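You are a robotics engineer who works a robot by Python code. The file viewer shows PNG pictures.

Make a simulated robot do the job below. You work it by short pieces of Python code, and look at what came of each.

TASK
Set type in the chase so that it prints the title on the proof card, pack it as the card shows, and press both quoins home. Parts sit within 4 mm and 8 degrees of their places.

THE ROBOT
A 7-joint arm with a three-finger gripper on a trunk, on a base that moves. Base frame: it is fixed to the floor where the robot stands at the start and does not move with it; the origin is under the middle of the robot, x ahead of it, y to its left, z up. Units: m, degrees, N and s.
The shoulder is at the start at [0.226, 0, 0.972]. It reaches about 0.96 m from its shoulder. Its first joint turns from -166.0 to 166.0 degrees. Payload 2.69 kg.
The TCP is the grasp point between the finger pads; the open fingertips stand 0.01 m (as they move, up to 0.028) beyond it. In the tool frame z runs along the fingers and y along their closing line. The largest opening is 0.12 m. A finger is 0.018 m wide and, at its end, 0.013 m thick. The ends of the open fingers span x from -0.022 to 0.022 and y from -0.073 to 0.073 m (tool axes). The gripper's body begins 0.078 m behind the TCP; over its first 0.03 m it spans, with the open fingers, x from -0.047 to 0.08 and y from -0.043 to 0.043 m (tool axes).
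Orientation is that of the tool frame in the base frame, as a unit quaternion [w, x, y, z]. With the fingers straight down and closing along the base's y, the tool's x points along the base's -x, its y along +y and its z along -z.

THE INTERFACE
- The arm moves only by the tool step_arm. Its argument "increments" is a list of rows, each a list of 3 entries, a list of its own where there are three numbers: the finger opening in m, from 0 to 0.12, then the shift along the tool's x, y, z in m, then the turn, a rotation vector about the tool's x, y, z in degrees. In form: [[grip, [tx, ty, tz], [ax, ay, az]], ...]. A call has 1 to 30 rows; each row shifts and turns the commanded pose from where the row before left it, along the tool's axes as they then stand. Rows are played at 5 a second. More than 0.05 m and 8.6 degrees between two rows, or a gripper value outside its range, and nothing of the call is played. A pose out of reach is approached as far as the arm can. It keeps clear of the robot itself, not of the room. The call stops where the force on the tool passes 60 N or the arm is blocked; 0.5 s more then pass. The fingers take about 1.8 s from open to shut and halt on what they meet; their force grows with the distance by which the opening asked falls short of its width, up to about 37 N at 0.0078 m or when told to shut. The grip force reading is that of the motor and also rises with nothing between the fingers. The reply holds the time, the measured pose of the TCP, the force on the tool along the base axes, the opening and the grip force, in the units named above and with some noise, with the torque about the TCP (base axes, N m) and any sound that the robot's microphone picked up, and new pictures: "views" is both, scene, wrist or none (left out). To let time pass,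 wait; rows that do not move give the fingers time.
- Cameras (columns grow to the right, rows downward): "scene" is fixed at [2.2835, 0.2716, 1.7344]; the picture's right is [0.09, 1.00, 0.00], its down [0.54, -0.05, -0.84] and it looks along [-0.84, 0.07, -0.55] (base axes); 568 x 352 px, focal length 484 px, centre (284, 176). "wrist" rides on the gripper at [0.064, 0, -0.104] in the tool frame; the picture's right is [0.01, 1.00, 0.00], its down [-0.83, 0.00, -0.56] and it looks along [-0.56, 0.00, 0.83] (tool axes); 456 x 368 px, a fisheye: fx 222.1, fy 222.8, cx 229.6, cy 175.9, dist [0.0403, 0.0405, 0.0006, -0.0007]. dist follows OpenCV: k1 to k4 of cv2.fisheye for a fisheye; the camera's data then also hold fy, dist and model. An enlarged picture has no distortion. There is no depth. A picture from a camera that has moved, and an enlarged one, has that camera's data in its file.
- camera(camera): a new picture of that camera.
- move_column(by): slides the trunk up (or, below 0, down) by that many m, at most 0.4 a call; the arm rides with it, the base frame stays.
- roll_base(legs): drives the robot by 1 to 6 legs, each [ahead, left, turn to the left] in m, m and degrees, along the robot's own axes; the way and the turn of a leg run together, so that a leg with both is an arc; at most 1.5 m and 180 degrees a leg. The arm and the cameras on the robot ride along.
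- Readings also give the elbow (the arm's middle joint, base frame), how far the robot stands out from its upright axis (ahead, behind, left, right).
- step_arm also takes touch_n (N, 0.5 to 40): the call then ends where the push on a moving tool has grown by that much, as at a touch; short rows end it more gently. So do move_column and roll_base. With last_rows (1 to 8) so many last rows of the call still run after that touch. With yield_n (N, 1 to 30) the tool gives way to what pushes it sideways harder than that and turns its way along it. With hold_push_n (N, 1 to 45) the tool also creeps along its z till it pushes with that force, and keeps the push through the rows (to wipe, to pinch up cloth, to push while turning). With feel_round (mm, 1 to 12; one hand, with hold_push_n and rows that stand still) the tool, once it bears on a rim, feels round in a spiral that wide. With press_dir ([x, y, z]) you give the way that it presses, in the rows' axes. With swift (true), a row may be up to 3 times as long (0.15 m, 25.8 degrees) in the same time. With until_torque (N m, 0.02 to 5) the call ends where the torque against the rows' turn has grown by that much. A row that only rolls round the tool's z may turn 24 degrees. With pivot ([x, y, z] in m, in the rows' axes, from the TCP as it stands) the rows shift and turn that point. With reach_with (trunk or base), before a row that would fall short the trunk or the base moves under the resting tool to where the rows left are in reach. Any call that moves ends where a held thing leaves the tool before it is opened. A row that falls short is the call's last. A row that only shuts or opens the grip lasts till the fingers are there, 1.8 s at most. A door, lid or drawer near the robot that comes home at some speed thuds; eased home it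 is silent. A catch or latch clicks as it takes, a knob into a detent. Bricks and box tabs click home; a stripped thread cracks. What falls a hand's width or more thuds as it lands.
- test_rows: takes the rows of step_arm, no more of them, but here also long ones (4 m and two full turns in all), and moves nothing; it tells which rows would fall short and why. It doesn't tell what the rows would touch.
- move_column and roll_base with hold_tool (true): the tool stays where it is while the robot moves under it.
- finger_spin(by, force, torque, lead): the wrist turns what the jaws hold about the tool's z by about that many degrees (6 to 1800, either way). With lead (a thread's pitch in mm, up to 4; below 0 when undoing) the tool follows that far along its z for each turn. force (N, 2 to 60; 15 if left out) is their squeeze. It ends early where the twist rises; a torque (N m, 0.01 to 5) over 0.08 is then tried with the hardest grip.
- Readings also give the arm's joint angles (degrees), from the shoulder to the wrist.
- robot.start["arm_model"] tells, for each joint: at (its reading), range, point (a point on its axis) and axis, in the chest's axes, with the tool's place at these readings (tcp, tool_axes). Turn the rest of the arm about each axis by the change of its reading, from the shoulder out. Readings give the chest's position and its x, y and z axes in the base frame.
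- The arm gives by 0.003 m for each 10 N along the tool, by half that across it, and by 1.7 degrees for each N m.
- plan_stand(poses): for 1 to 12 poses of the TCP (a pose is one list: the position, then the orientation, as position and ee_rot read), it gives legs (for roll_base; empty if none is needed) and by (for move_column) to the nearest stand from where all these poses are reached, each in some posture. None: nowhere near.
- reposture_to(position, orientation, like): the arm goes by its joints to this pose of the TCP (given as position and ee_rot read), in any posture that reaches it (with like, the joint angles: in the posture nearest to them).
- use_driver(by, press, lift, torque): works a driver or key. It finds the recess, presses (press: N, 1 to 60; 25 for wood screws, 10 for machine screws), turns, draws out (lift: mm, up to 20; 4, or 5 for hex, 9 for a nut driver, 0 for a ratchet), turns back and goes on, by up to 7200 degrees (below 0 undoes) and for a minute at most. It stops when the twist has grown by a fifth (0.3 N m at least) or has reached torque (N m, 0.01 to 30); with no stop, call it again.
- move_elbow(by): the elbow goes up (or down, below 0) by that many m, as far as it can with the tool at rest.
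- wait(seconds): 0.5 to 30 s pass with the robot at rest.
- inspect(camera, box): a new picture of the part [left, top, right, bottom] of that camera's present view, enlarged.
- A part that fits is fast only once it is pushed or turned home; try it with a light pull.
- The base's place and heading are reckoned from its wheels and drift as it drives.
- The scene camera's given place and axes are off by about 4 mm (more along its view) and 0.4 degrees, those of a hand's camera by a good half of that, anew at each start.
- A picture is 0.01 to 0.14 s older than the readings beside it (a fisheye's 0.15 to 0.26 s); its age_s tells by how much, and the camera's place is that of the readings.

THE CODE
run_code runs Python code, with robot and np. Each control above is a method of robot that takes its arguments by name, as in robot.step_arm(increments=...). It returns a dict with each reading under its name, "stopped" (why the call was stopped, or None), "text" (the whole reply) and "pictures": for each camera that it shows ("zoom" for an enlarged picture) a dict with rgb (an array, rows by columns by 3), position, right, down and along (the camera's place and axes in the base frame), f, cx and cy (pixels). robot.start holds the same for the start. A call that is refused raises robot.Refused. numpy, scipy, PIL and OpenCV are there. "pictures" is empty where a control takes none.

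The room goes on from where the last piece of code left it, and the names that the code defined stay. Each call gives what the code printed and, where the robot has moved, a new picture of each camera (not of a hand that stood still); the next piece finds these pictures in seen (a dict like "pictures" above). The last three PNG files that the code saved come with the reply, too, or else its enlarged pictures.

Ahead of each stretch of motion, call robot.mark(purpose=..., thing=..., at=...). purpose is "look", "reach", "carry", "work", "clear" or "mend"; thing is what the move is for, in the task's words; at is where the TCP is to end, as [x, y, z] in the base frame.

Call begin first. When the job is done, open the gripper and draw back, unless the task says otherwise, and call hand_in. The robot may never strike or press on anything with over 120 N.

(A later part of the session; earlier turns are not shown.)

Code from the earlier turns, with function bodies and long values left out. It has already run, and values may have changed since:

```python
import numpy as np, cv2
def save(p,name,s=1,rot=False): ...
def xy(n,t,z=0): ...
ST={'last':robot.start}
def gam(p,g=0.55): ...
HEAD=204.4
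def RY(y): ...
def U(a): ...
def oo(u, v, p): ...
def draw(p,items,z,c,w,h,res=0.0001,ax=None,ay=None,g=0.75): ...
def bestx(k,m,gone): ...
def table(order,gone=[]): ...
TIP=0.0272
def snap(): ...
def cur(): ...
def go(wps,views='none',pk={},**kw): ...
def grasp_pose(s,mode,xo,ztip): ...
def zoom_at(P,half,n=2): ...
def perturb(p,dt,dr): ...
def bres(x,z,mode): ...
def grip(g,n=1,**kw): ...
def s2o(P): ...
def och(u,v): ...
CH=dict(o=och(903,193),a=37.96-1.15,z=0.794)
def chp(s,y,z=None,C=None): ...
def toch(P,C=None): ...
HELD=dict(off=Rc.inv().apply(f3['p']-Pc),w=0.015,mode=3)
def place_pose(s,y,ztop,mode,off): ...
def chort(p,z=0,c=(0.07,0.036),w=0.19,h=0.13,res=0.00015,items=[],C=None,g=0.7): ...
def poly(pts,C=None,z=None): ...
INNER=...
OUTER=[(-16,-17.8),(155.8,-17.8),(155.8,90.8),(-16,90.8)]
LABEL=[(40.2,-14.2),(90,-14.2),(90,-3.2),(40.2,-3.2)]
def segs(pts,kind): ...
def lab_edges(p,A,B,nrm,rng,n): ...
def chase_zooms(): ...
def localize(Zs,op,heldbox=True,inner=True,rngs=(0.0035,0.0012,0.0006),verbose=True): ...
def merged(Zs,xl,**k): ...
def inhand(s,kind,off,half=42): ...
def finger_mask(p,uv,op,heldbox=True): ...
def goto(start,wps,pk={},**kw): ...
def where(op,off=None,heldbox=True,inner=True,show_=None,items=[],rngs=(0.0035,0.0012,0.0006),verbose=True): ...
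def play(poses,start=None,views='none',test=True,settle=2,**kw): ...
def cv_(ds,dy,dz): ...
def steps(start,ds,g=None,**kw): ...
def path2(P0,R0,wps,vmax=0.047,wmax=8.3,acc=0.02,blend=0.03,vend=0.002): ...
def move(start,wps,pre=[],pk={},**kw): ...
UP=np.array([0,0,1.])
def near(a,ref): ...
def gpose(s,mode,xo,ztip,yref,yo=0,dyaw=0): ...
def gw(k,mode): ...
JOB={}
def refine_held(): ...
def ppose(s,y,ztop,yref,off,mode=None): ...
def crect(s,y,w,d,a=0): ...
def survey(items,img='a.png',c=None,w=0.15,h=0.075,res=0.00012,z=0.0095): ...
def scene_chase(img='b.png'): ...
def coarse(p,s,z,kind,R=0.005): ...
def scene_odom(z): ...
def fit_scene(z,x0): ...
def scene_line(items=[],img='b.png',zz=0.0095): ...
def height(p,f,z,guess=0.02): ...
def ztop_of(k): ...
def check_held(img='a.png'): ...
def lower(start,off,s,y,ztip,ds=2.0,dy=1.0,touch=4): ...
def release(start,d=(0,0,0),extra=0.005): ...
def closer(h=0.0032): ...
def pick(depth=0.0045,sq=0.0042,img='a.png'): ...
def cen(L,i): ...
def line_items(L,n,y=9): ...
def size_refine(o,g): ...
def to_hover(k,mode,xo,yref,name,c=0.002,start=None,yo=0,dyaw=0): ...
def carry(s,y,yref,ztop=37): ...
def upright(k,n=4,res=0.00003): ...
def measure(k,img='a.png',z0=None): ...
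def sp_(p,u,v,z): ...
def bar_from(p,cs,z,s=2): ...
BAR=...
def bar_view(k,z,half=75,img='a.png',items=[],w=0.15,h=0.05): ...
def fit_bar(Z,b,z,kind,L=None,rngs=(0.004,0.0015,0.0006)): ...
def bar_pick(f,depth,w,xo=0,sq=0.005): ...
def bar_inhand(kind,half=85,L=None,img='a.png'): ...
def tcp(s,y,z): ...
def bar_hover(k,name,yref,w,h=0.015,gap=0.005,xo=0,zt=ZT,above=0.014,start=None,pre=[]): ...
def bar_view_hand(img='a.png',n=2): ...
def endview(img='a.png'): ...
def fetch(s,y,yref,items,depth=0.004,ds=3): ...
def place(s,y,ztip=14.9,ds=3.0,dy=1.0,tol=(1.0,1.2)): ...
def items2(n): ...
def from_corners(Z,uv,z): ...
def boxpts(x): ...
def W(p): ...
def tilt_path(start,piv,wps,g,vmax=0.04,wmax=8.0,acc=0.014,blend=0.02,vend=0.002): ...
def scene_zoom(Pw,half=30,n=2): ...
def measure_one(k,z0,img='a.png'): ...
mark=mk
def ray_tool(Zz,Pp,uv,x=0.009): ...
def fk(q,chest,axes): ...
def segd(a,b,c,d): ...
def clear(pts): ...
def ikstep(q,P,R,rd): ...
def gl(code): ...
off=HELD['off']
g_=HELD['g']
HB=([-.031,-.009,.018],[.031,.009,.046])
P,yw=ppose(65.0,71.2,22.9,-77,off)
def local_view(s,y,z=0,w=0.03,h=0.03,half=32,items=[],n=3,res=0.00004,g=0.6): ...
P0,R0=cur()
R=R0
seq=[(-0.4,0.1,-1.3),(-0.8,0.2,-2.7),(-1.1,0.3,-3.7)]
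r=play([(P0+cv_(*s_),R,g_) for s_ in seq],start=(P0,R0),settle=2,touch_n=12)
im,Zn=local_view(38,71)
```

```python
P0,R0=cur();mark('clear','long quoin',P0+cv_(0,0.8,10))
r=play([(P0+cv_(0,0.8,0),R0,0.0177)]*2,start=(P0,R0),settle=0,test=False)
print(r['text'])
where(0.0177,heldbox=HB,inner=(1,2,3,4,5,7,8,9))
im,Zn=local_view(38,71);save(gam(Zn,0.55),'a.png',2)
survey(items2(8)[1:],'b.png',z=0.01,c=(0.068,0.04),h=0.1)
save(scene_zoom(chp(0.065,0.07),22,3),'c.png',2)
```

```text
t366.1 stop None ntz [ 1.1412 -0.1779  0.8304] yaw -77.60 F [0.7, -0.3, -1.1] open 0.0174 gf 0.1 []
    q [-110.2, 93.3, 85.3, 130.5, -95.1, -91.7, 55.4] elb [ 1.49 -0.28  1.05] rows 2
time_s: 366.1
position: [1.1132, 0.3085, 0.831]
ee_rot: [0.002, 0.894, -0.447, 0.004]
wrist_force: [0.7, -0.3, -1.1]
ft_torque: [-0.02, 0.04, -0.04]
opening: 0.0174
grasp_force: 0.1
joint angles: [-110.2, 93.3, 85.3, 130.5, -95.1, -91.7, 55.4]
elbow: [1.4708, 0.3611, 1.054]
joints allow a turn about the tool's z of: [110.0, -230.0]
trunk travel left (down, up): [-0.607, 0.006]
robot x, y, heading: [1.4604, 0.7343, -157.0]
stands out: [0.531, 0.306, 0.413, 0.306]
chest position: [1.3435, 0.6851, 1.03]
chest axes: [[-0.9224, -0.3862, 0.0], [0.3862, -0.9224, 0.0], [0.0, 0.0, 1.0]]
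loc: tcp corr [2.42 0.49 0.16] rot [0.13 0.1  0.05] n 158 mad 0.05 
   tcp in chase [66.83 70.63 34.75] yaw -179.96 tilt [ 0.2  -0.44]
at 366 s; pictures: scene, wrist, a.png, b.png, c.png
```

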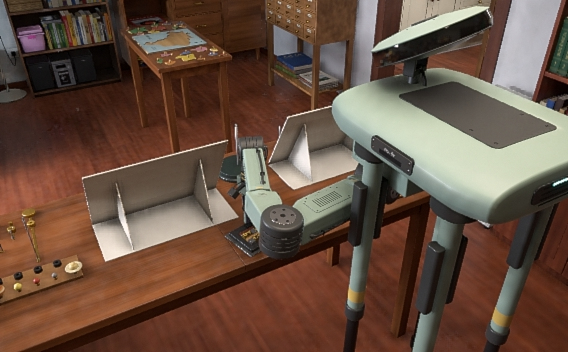

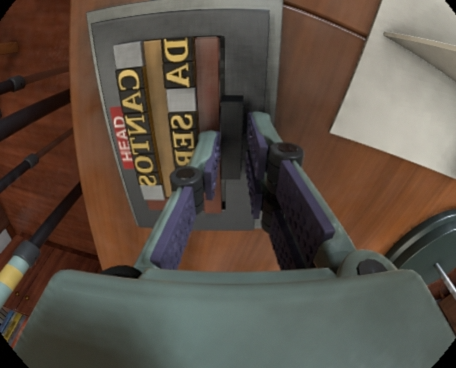

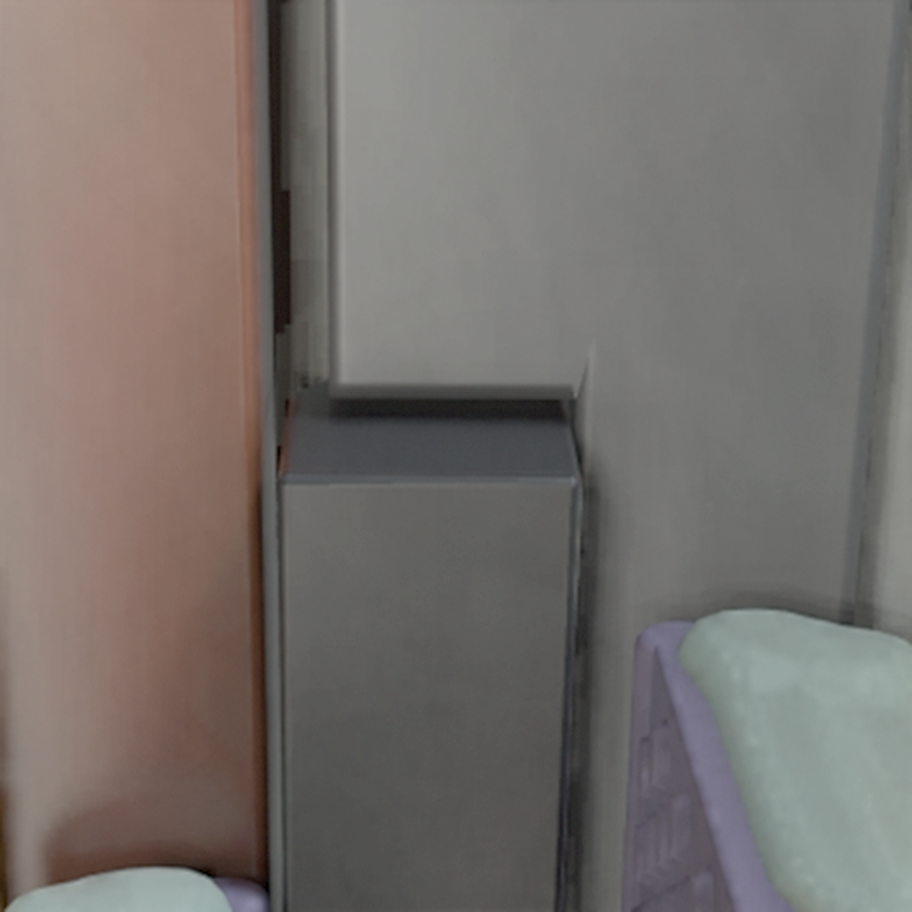

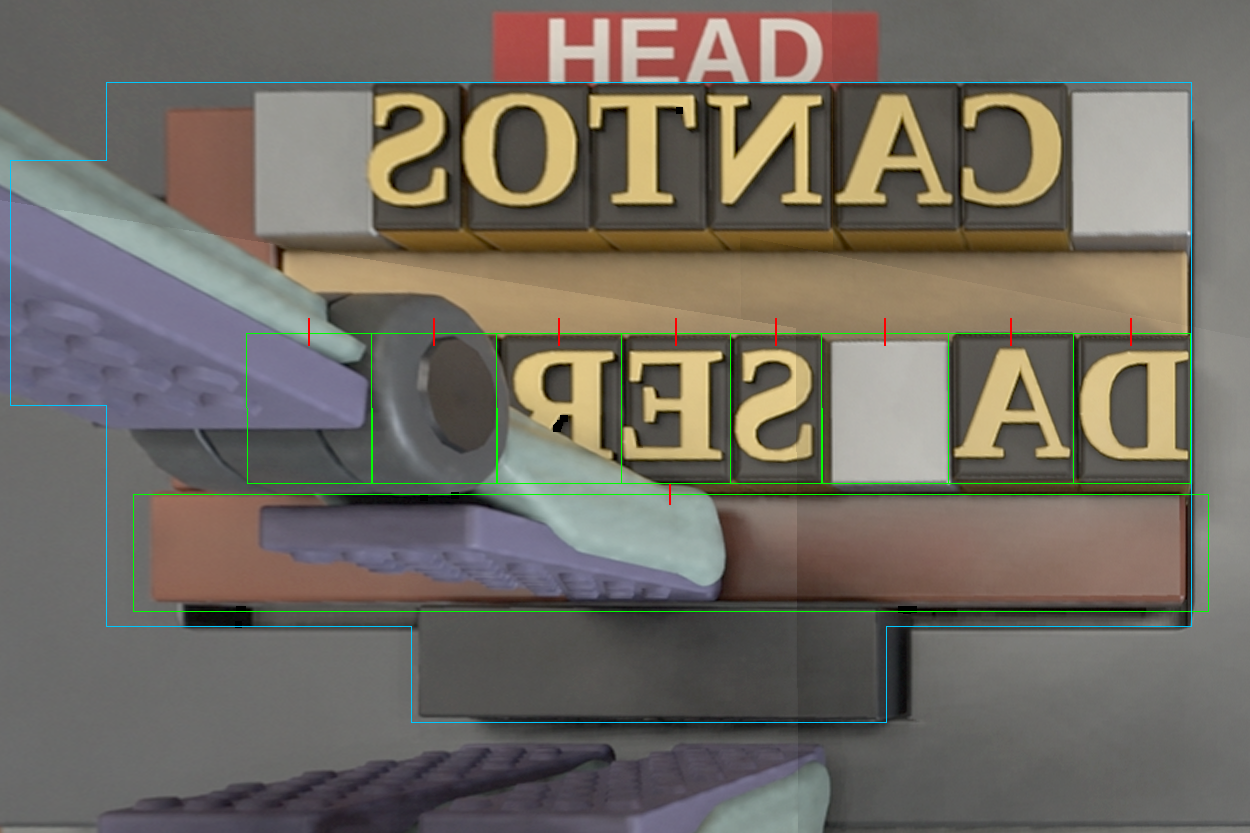

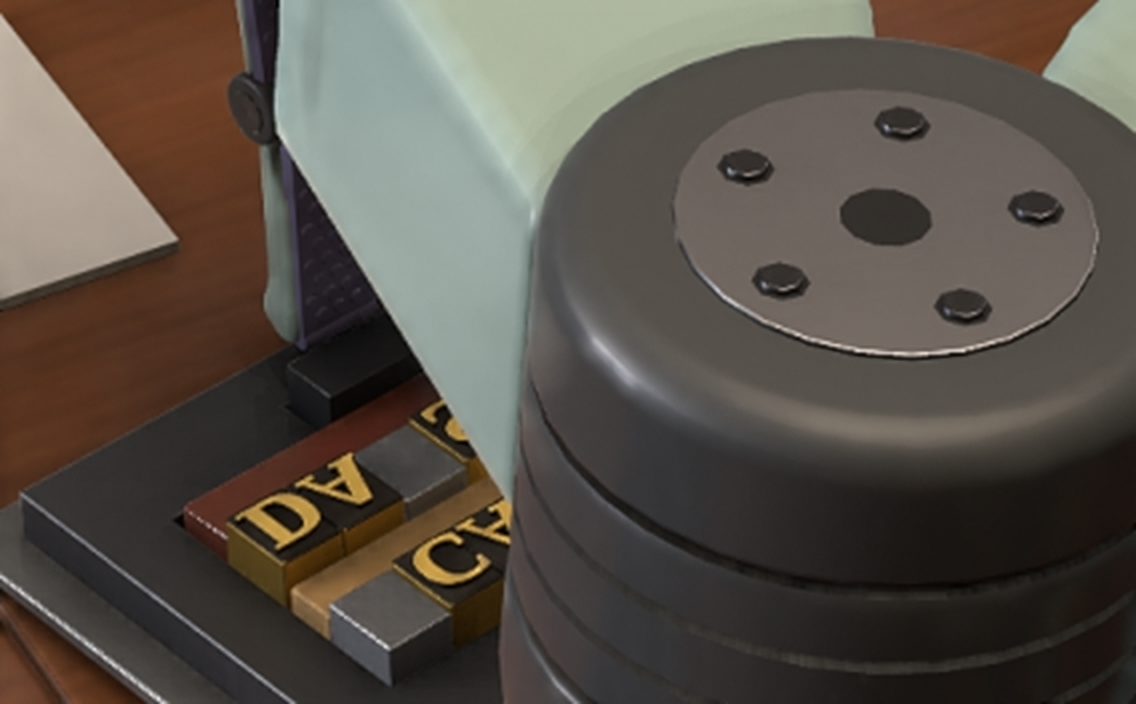

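```python
start=ST['loc'];R=RY(yw);P0=start[0]
mark('work','long quoin',tcp(65.1,69.6,38))
up=[(P0+cv_(0,0,4),R,0.0177),(tcp(66.0,70.3,42.5),R,0.0177),(tcp(65.3,69.8,44),R,0.0177),(tcp(65.1,69.6,44),R,0.0005),(tcp(65.1,69.6,42.5),R,0.0005)]
r=play(up,start=start,settle=0)
dn=[(tcp(65.1,69.6,z_),R,0.0005) for z_ in (40.3,38.3,36.5,34.8,33.2,31.7,30.3,29.2)]
r=play(dn,start=(up[-1][0],R),settle=2,touch_n=28);print(r['text'])
where(0.001,heldbox=HB,inner=(1,2,3,4,5,7,8,9))
im,Zn=local_view(38,71);save(gam(Zn,0.55),'a.png',2)
save(scene_zoom(chp(0.065,0.07),22,3),'c.png',2)
```

```text
t368.1 stop None ntz [ 1.1431 -0.1792  0.8384] yaw -77.51 F [0.3, -0.2, 0.2] open 0.0 gf 29.7 []
    q [-110.8, 93.3, 83.9, 130.2, -96.5, -92.3, 56.2] elb [ 1.49 -0.28  1.05] rows 5
t370.2 stop None ntz [ 1.1423 -0.1785  0.8321] yaw -77.58 F [0.8, 1.0, 19.0] open 0.0 gf 31.2 ['mean force: [0.89, 0.68, 18.85]', 'heard: snap']
    q [-110.8, 92.7, 85.6, 130.5, -94.8, -91.4, 56.1] elb [ 1.49 -0.28  1.05] rows 10
time_s: 370.2
position: [1.1152, 0.3079, 0.8331]
ee_rot: [0.003, 0.894, -0.449, -0.002]
wrist_force: [0.8, 1.0, 19.0]
mean force: [0.89, 0.68, 18.85]
ft_torque: [0.06, -0.03, -0.03]
opening: 0.0
grasp_force: 31.2
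joint angles: [-110.8, 92.7, 85.6, 130.5, -94.8, -91.4, 56.1]
elbow: [1.4729, 0.3628, 1.0547]
joints allow a turn about the tool's z of: [110.0, -230.0]
trunk travel left (down, up): [-0.607, 0.006]
robot x, y, heading: [1.4604, 0.7343, -157.0]
stands out: [0.528, 0.306, 0.411, 0.306]
chest position: [1.3433, 0.6853, 1.0359]
chest axes: [[-0.9224, -0.3862, 0.0011], [0.3862, -0.9224, 0.0005], [0.0008, 0.0009, 1.0]]
heard: snap
loc: tcp corr [ 1.8  -0.18 -0.26] rot [ 0.22 -0.1   0.06] n 149 mad 0.04 
   tcp in chase [65.41 69.04 36.08] yaw -179.93 tilt [-0.12  0.11]
at 370 s; pictures: scene, wrist, a.png, c.png
```

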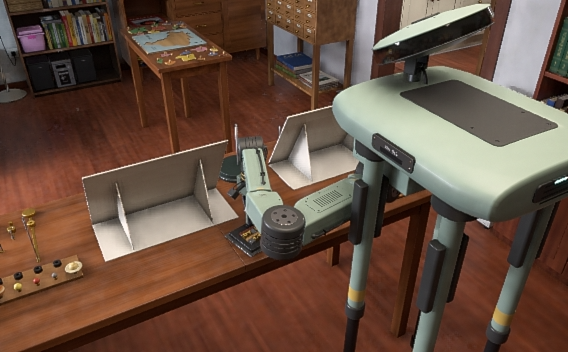

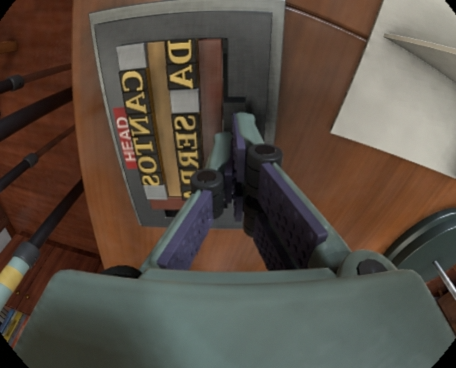

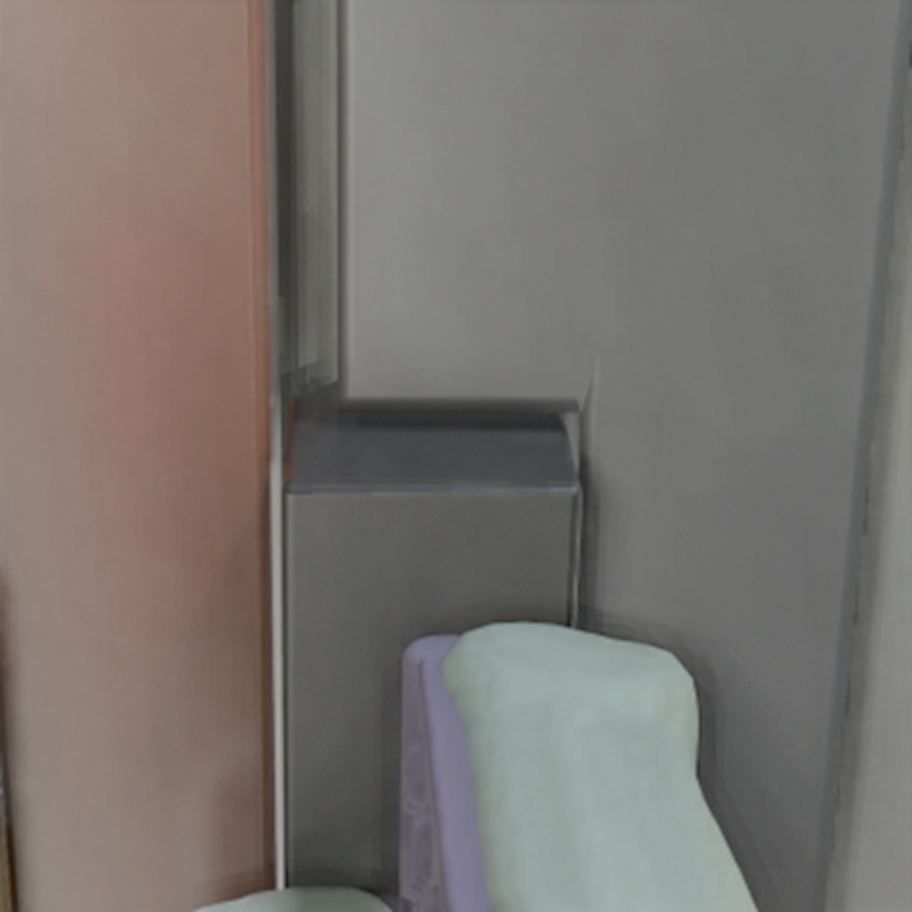

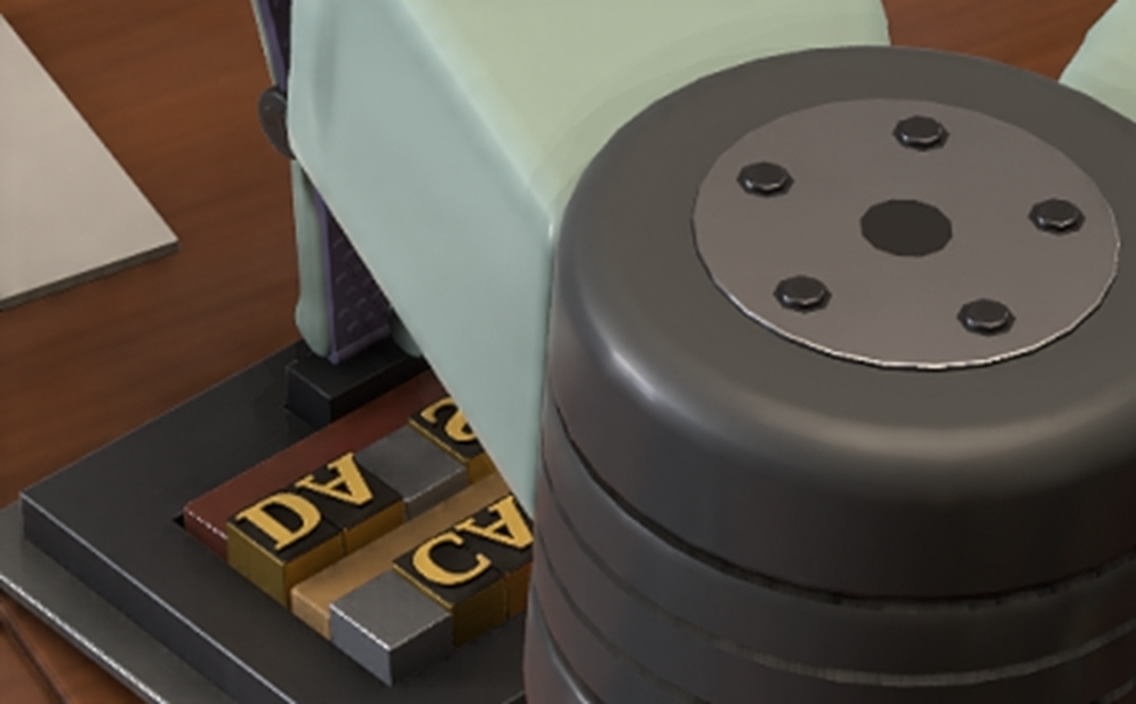

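```python
cmd=tcp(65.1-1.8,69.6+0.2,29.2+0.3)   # last commanded pose in the reported frame
CH['o']=CH['o']+cv_(-1.8,0,0)
b=dict(BAR['q_side'],p=xy(1.0413,-0.0481,0.80),a=130.0,d=0.0274,w=0.0136);BAR['q_side']=b
y=near(b['a']-HEAD,-77);op=0.0225;P=b['p']+(0.013+TIP)*UP
JOB.clear();JOB.update(k='q_side',name='short quoin',yref=y,op=op,xo=0,h=0.02);mark('reach','short quoin',P-0.017*UP)
ST['g']=0.0005
r=move((cmd,RY(yw)),[(np.r_[cmd[:2],0.868],yw,0.0005),(np.r_[P[:2],0.868],y,op),(P,y,op)],pk=dict(blend=0.018,acc=0.016))
Z=zoom_at(b['p'],55,3);f=fit_bar(Z,b,0.80,'any',rngs=(0.003,0.0012,0.0006))
save(draw(Z,[f],f['p'][2],f['p'],0.06,0.04,0.00006,ax=U(f['a']),ay=-U(f['a']+90),g=0.6),'a.png')
pts,_=fk(r['joint angles'],r['chest position'],r['chest axes']);print(clear(pts))
scene_line(items2(8)[1:],zz=0.01)
```

```text
t372.7 stop None ntz [ 1.0427 -0.0476  0.8415] yaw -74.70 F [0.3, -0.3, 0.6] open 0.0228 gf 0.0 ['mean force: [0.1, -0.28, 0.18]']
    q [-84.0, 96.2, 86.4, 126.8, -97.4, -89.0, 30.1] elb [ 1.32 -0.28  1.08] rows 12
bar [ 1.0381 -0.0464  0.8   ] a 129.88 d 27.32 w 13.76 [20, 20, 20, 20] 0.05
[np.float64(0.13), np.float64(0.13), np.float64(0.131), np.float64(0.258)]
at 373 s; pictures: scene, wrist, a.png, b.png
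```

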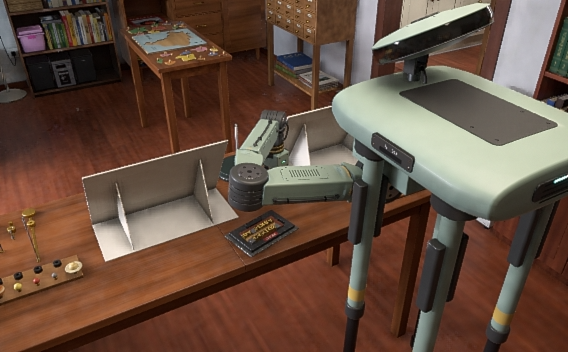

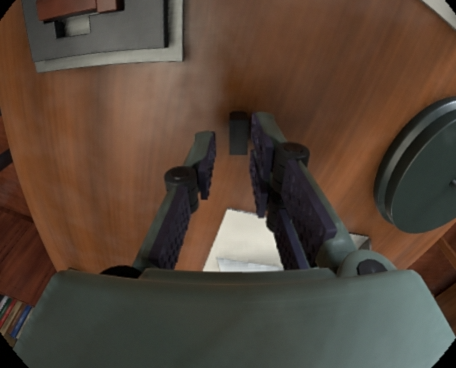

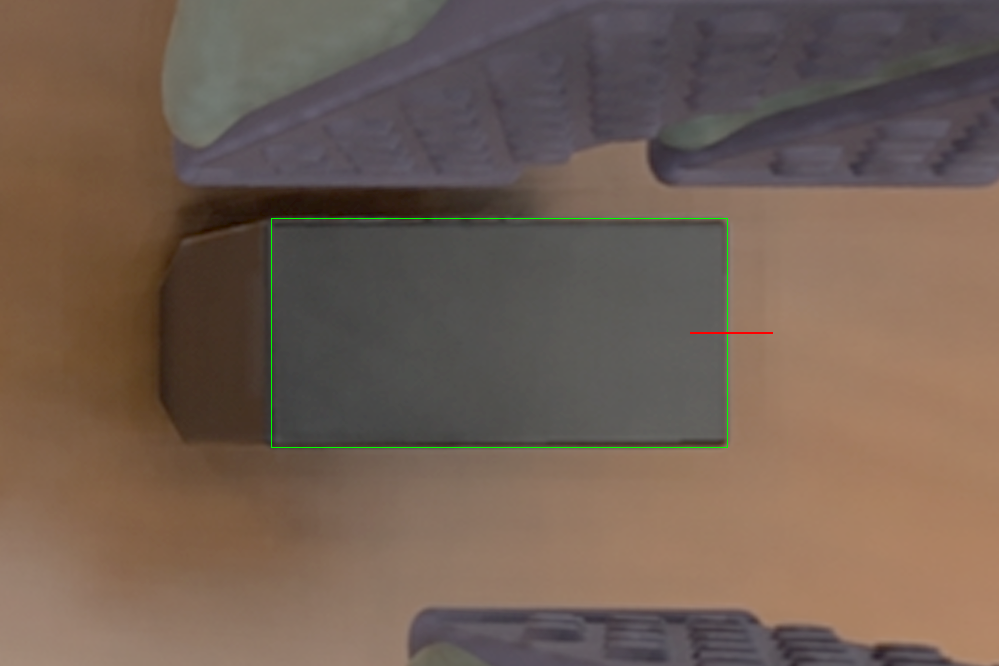

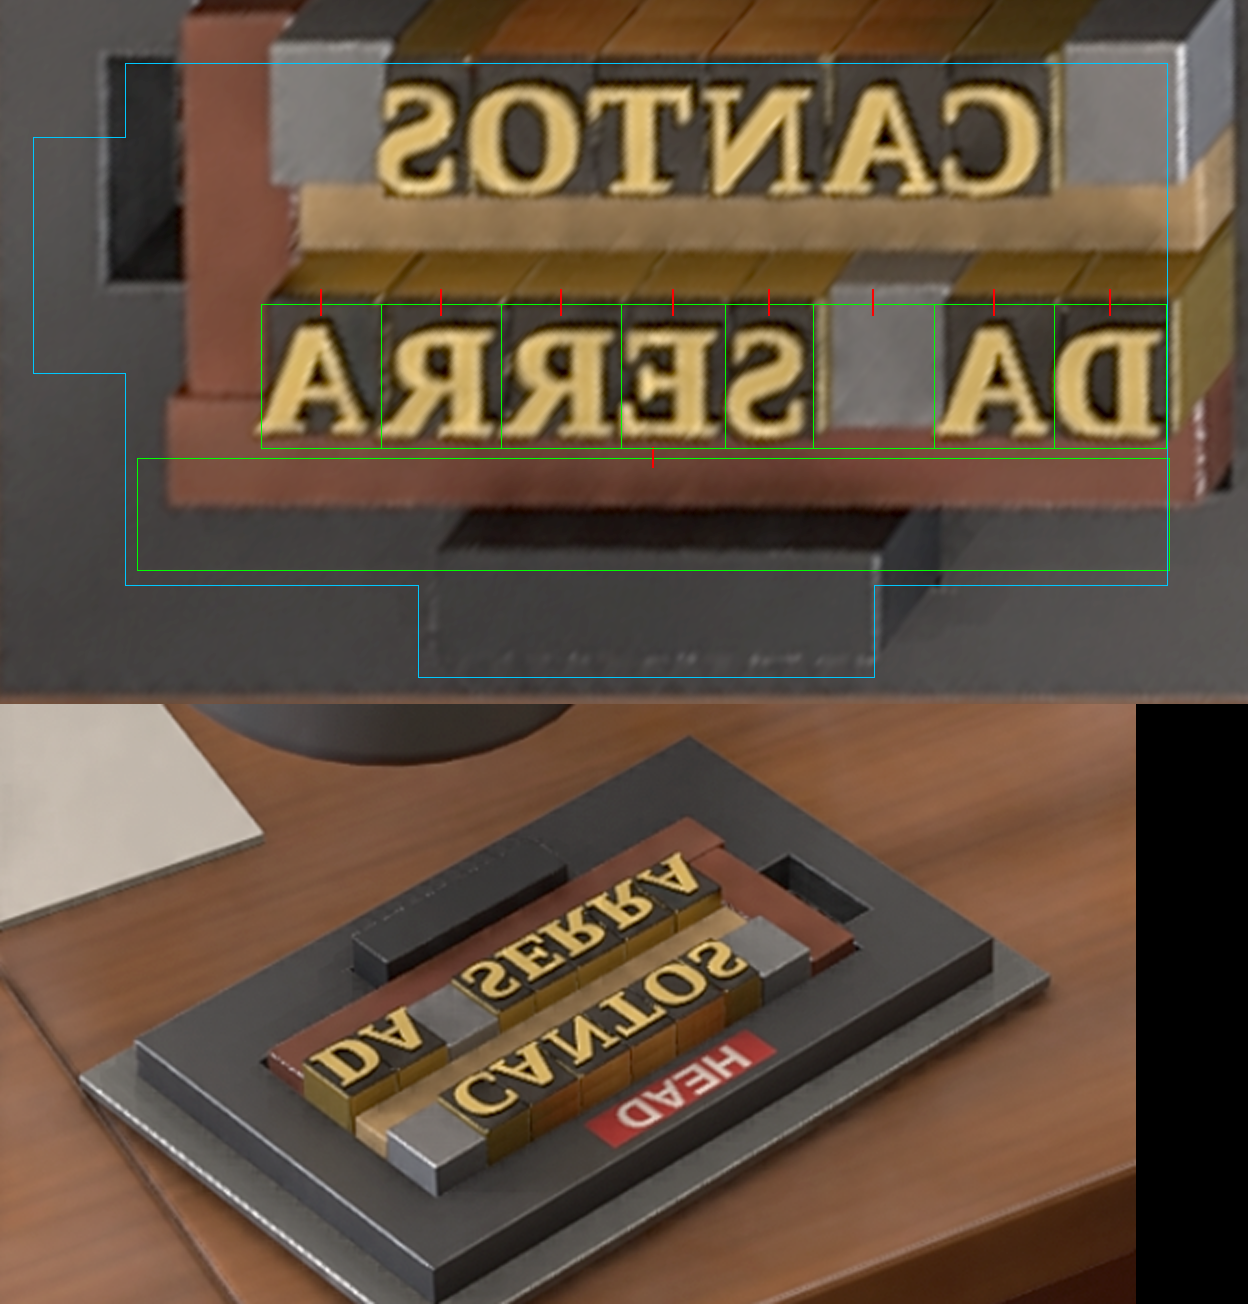

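```python
start=cur();y=near(f['a']-HEAD,-77);R=RY(y);depth=0.0043
P=f['p']+(TIP-depth)*UP;d=start[0]-P;mark('reach','short quoin',P)
poses=[(P+np.r_[d[:2]*a_,d[2]*b_],R,op) for a_,b_ in((0.4,0.92),(0,0.72),(0,0.47),(0,0.23),(0,0.05),(0,0))]
r=play(poses,start=start,settle=1,touch_n=4);ST['yaw']=y
if not r['stopped']:
    r=grip(0.009,2)
    HELD.clear();HELD.update(k='q_side',g=0.009,open=r['opening'],off=np.array([0,0,TIP-depth]),d=0.0274,w=0.0137)
    o,da=bar_inhand('any',half=55)
    if abs(r['opening']-0.014)<0.0008 and abs(o[0])<0.003 and abs(da)<1.5:
        HELD.update(mode=3,raw_off=o,off=np.array([o[0]+0.0003,0,0.023]));off=HELD['off'];g_=HELD['g']
        start=cur();P,yw=ppose(135.0,24.0,32,12,off);mark('carry','short quoin',P-0.021*UP)
        r=move(start,[(np.r_[start[0][:2],0.872],ST['yaw'],g_),(np.r_[P[:2],0.872],yw,g_),(P,yw,g_)],pk=dict(blend=0.018,acc=0.016))
        HB2=([-.017,-.009,.018],[.017,.009,.046]);SKIP=(7,);NEVER=()
        where(HELD['open'],off,heldbox=HB2,inner=(2,3,4),verbose=2)
        save(merged(ST['Zs'],ST['xl'],z=0.0,c=(0.08,0.035),w=0.2,h=0.13,res=0.00014,items=[poly(INNER),poly(OUTER),poly(LABEL)]),'b.png')
```

```text
t374.3 stop None ntz [ 1.038  -0.0471  0.8228] yaw -74.26 F [0.7, 0.4, 0.2] open 0.0228 gf 0.0 []
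    q [-83.1, 95.4, 89.3, 126.6, -94.5, -87.3, 29.1] elb [ 1.32 -0.28  1.07] rows 7
t375.3 stop None F [0.7, 0.3, 0.2] T [0.02, -0.01, 0.02] open 0.0141 gf 20.3 []
bar [ 1.0383 -0.0457  0.7986] a 130.15 d 27.64 w 13.70 [20, 20, 17, 18] 0.09
   in hand [-0.64 -0.01 22.9 ] da -0.05
t379.2 stop None ntz [ 1.17   -0.1027  0.8527] yaw 12.09 F [-0.2, -0.4, -0.3] open 0.0141 gf 19.6 ['mean force: [-0.4, 0.16, -1.39]']
    q [-111.5, 103.7, 82.8, 142.4, -104.1, -83.4, -44.6] elb [ 1.49 -0.27  1.12] rows 19
loc: tcp corr [ 0.69  0.82 -2.6 ] rot [ 0.1  -0.81  0.4 ] n 234 mad 0.07 {0: (23, 0.0), 1: (10, 0.01), 2: (42, -0.03), 4: (28, -0.3), 5: (24, 0.01), 8: (8, -0.05), 9: (2, 0.12), 6: (13, -0.01), 3: (17, 0.04), 7: (67, -0.02)}
   tcp in chase [134.17  26.76  54.31] yaw -89.93 tilt [0.68 0.11] held top [134.04  26.86  31.31]
at 379 s; pictures: scene, wrist, a.png, b.png
```

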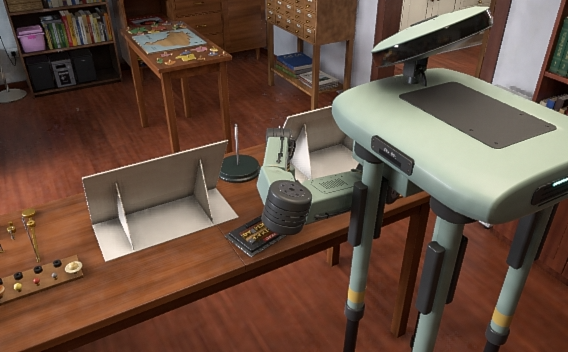

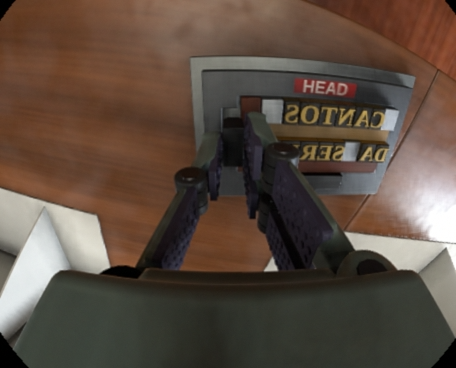

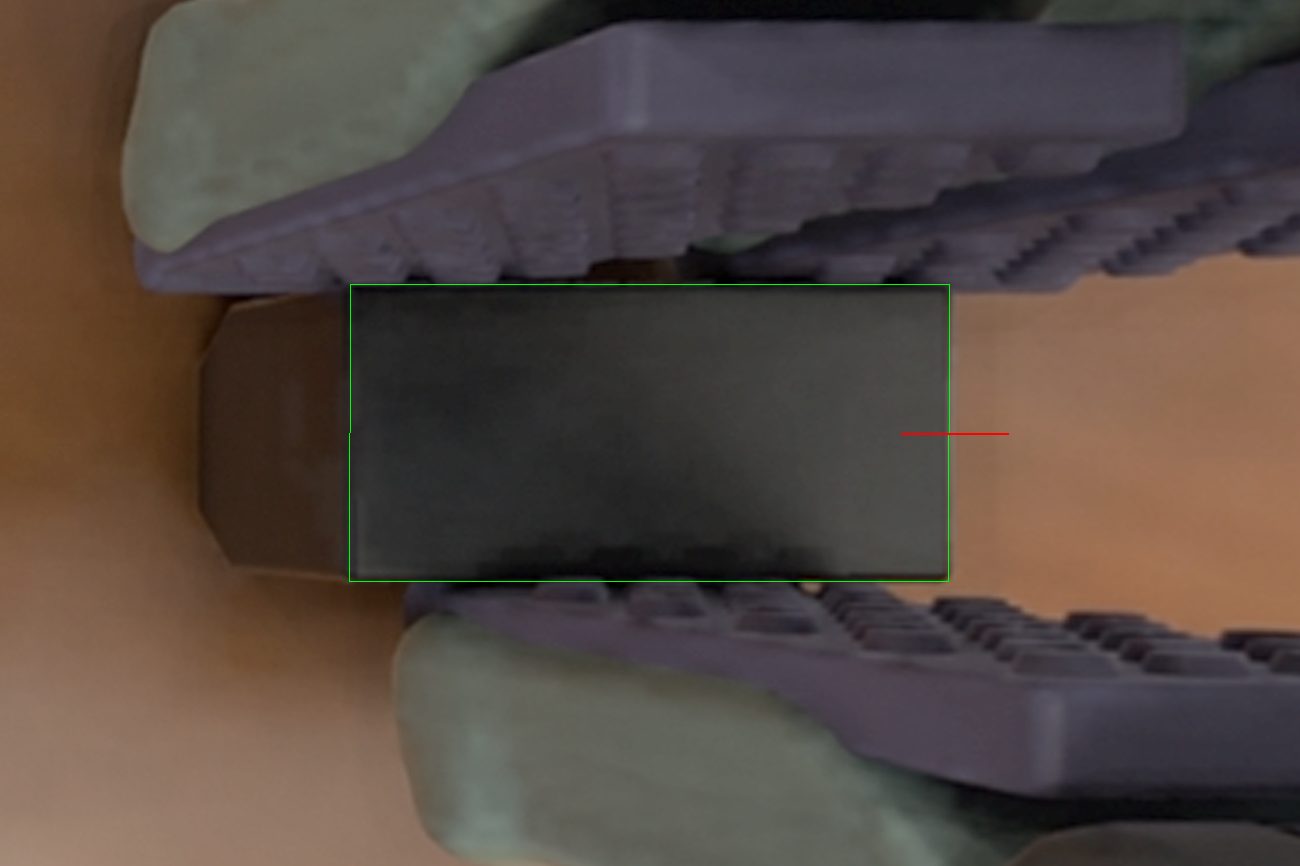

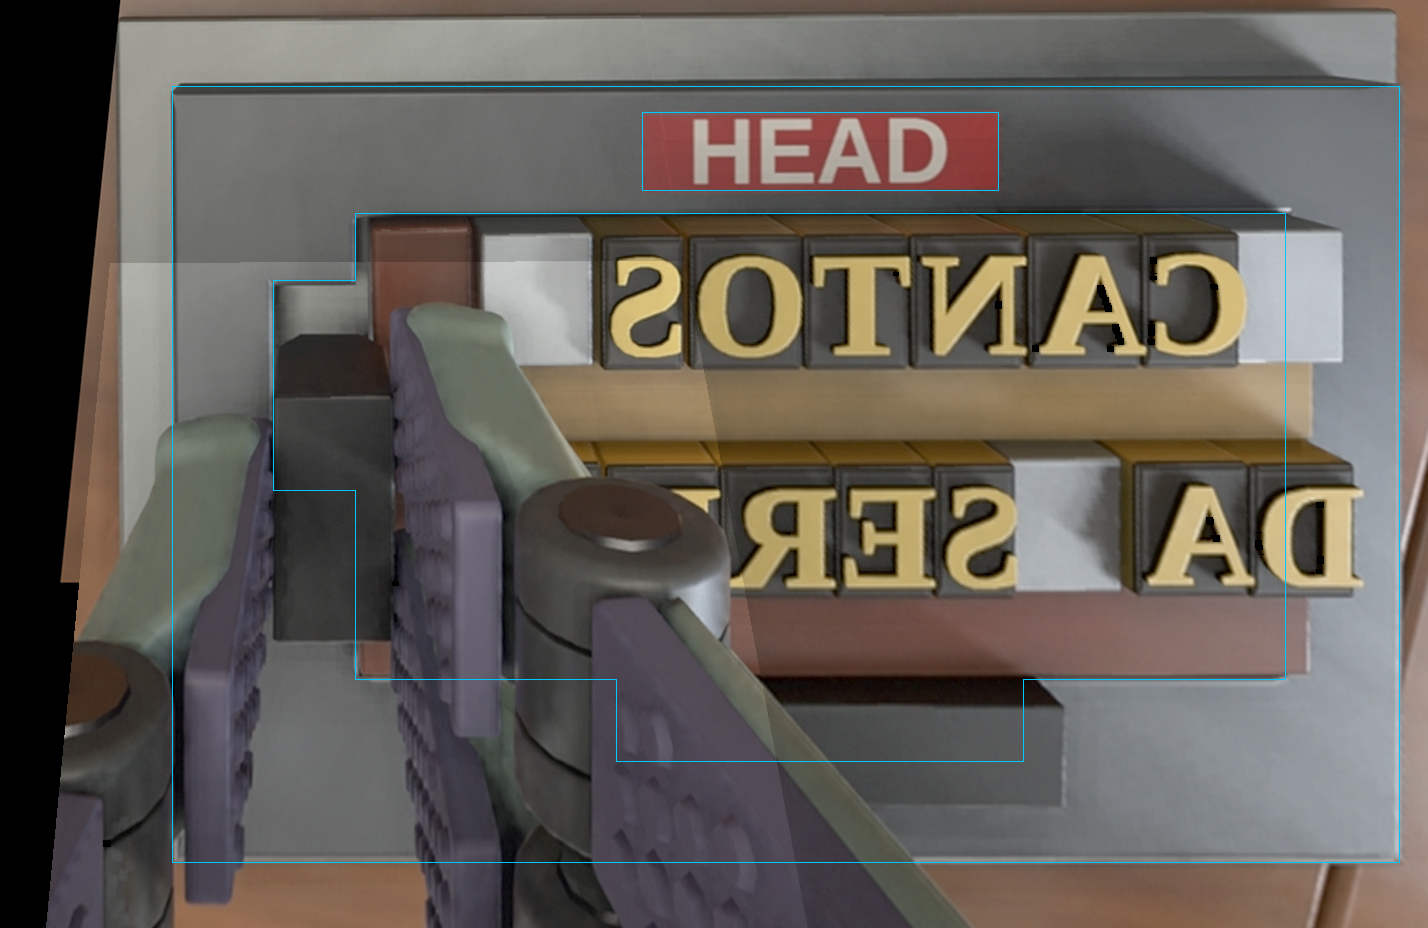

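```python
SKIP=(4,7)
where(HELD['open'],off,heldbox=HB2,inner=(1,2,3,4,5),verbose=2)
save(merged(ST['Zs'],ST['xl'],z=0.0,c=(0.08,0.035),w=0.2,h=0.13,res=0.00014,items=[poly(INNER),poly(OUTER),poly(LABEL)]),'b.png')
im,Zn=local_view(134,12);save(im,'a.png')
```

```text
loc: tcp corr [ 0.69  0.37 -2.82] rot [ 0.28 -0.8  -0.11] n 163 mad 0.05 {0: (24, -0.02), 1: (10, -0.09), 2: (42, -0.07), 4: (9, -0.39), 5: (22, -0.0), 8: (6, 0.02), 9: (10, -0.05), 10: (2, 0.12), 3: (16, -0.05), 7: (13, 0.02), 6: (9, 0.05)}
   tcp in chase [134.17  26.31  54.09] yaw -90.44 tilt [0.67 0.28] held top [134.11  26.37  31.09]
at 379 s; pictures: b.png, a.png
```

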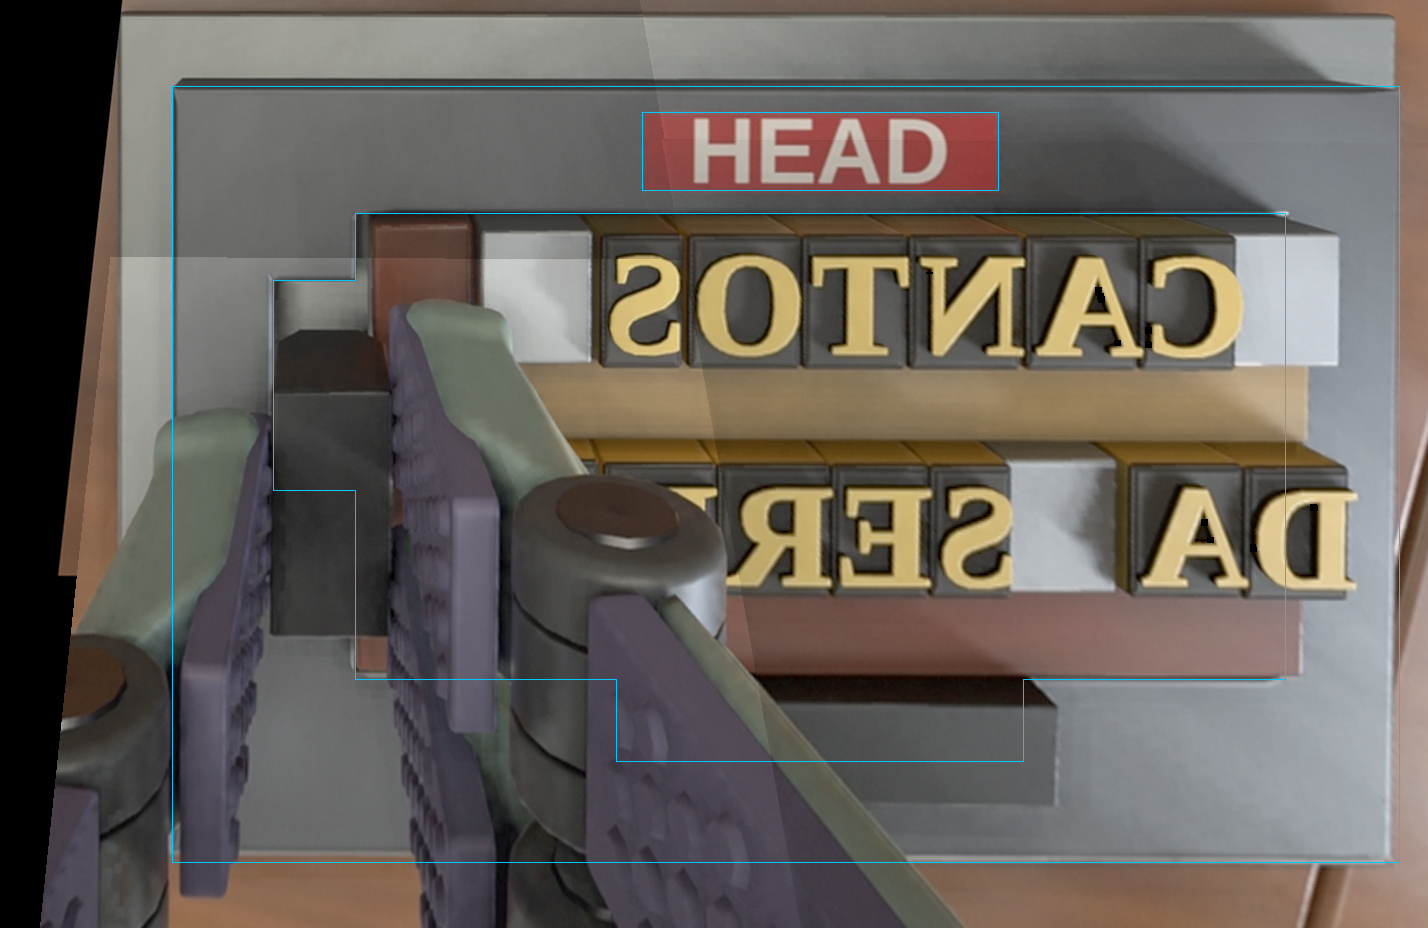

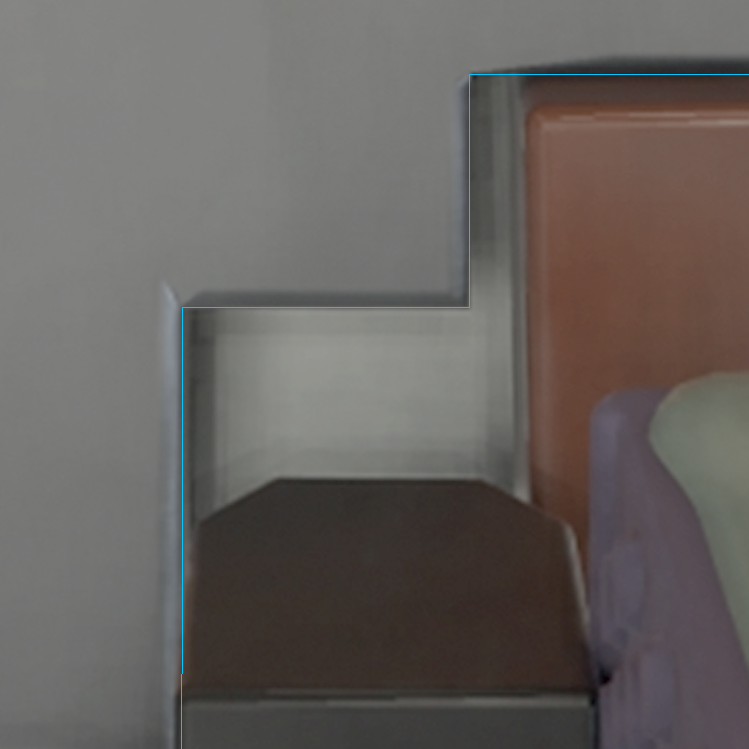

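```python
start=ST['loc'];P,yw=ppose(134.8,24.0,22.7,12,off);R=RY(yw);d=start[0]-P
poses=[(P+np.r_[d[:2]*a_,d[2]*b_],R,g_) for a_,b_ in((0.4,0.85),(0,0.55),(0,0.25),(0,0.05),(0,0))]
r=play(poses,start=start,settle=2,touch_n=3.5);ST['yaw']=yw
where(HELD['open'],off,heldbox=HB2,inner=(1,2,3,4,5),verbose=2)
im,Zn=local_view(134,12);save(im,'a.png');print(toch(Zn['position'])*1e3)
```

```text
t380.8 stop None ntz [ 1.1732 -0.1007  0.8442] yaw 12.56 F [0.0, -0.5, 0.1] open 0.0141 gf 19.6 ['mean force: [0.08, -0.03, -0.14]']
    q [-112.1, 103.1, 83.8, 143.6, -102.3, -82.5, -45.6] elb [ 1.49 -0.27  1.12] rows 7
loc: tcp corr [ 0.16  0.4  -0.99] rot [-0.09  0.06  0.01] n 207 mad 0.05 {0: (23, -0.01), 1: (10, -0.07), 2: (41, -0.02), 4: (16, -0.47), 5: (18, 0.04), 8: (5, 0.07), 6: (12, -0.08), 12: (2, 0.26), 3: (17, 0.04), 7: (63, -0.01)}
   tcp in chase [134.97  22.77  47.43] yaw -89.83 tilt [-0.73 -0.56] held top [134.97  23.48  24.44]
[137.29035972 -42.33894843 150.40214008]
at 381 s; pictures: scene, wrist, a.png
```

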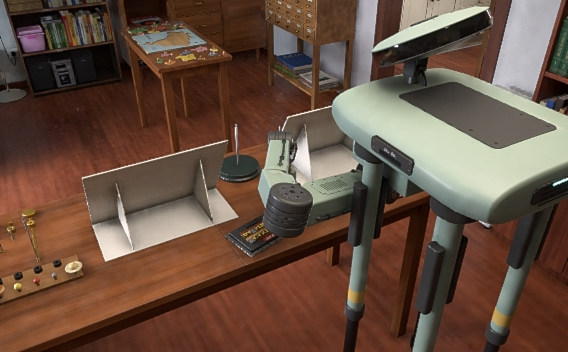

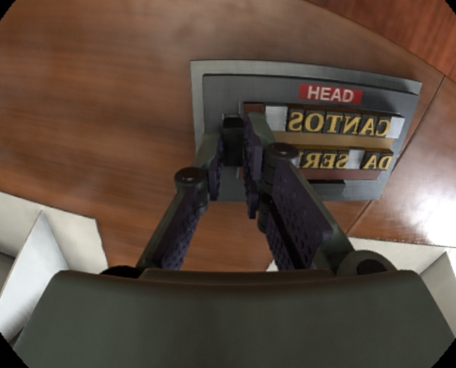

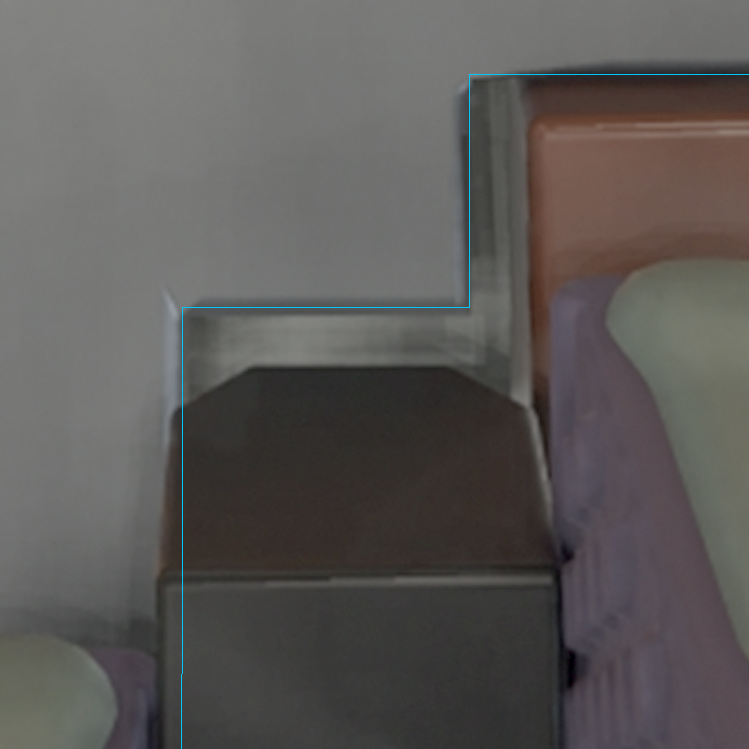

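```python
P0,R0=ST['loc']
seq=[(0,0.25,-1.6),(-0.1,0.3,-3.4),(-0.25,0.3,-5.4),(-0.35,0.3,-7.8),(-0.35,0.3,-10.2),(-0.35,0.3,-12.0),(-0.35,0.3,-12.5)]
mark('carry','short quoin',P0+cv_(*seq[-1]))
r=play([(P0+cv_(*s_),R0,g_) for s_ in seq],start=(P0,R0),settle=2,touch_n=4);print(r['ft_torque'])
where(HELD['open'],off,heldbox=HB2,inner=(1,2,3,4,5))
im,Zn=local_view(134,12);save(im,'a.png')
```

```text
t382.8 stop None ntz [ 1.174  -0.1014  0.831 ] yaw 12.55 F [-0.1, -0.5, -1.4] open 0.0141 gf 20.4 ['mean force: [-0.17, 0.08, -0.33]']
    q [-111.7, 102.8, 86.7, 143.9, -99.7, -81.0, -46.0] elb [ 1.5  -0.27  1.11] rows 9
[0.03, 0.01, -0.01]
loc: tcp corr [ 0.57  1.49 -1.09] rot [-0.14  0.22  0.04] n 198 mad 0.05 
   tcp in chase [134.47  23.17  34.1 ] yaw -89.82 tilt [-0.76 -0.58] held top [134.47  23.9   11.11]
at 383 s; pictures: scene, wrist, a.png
```

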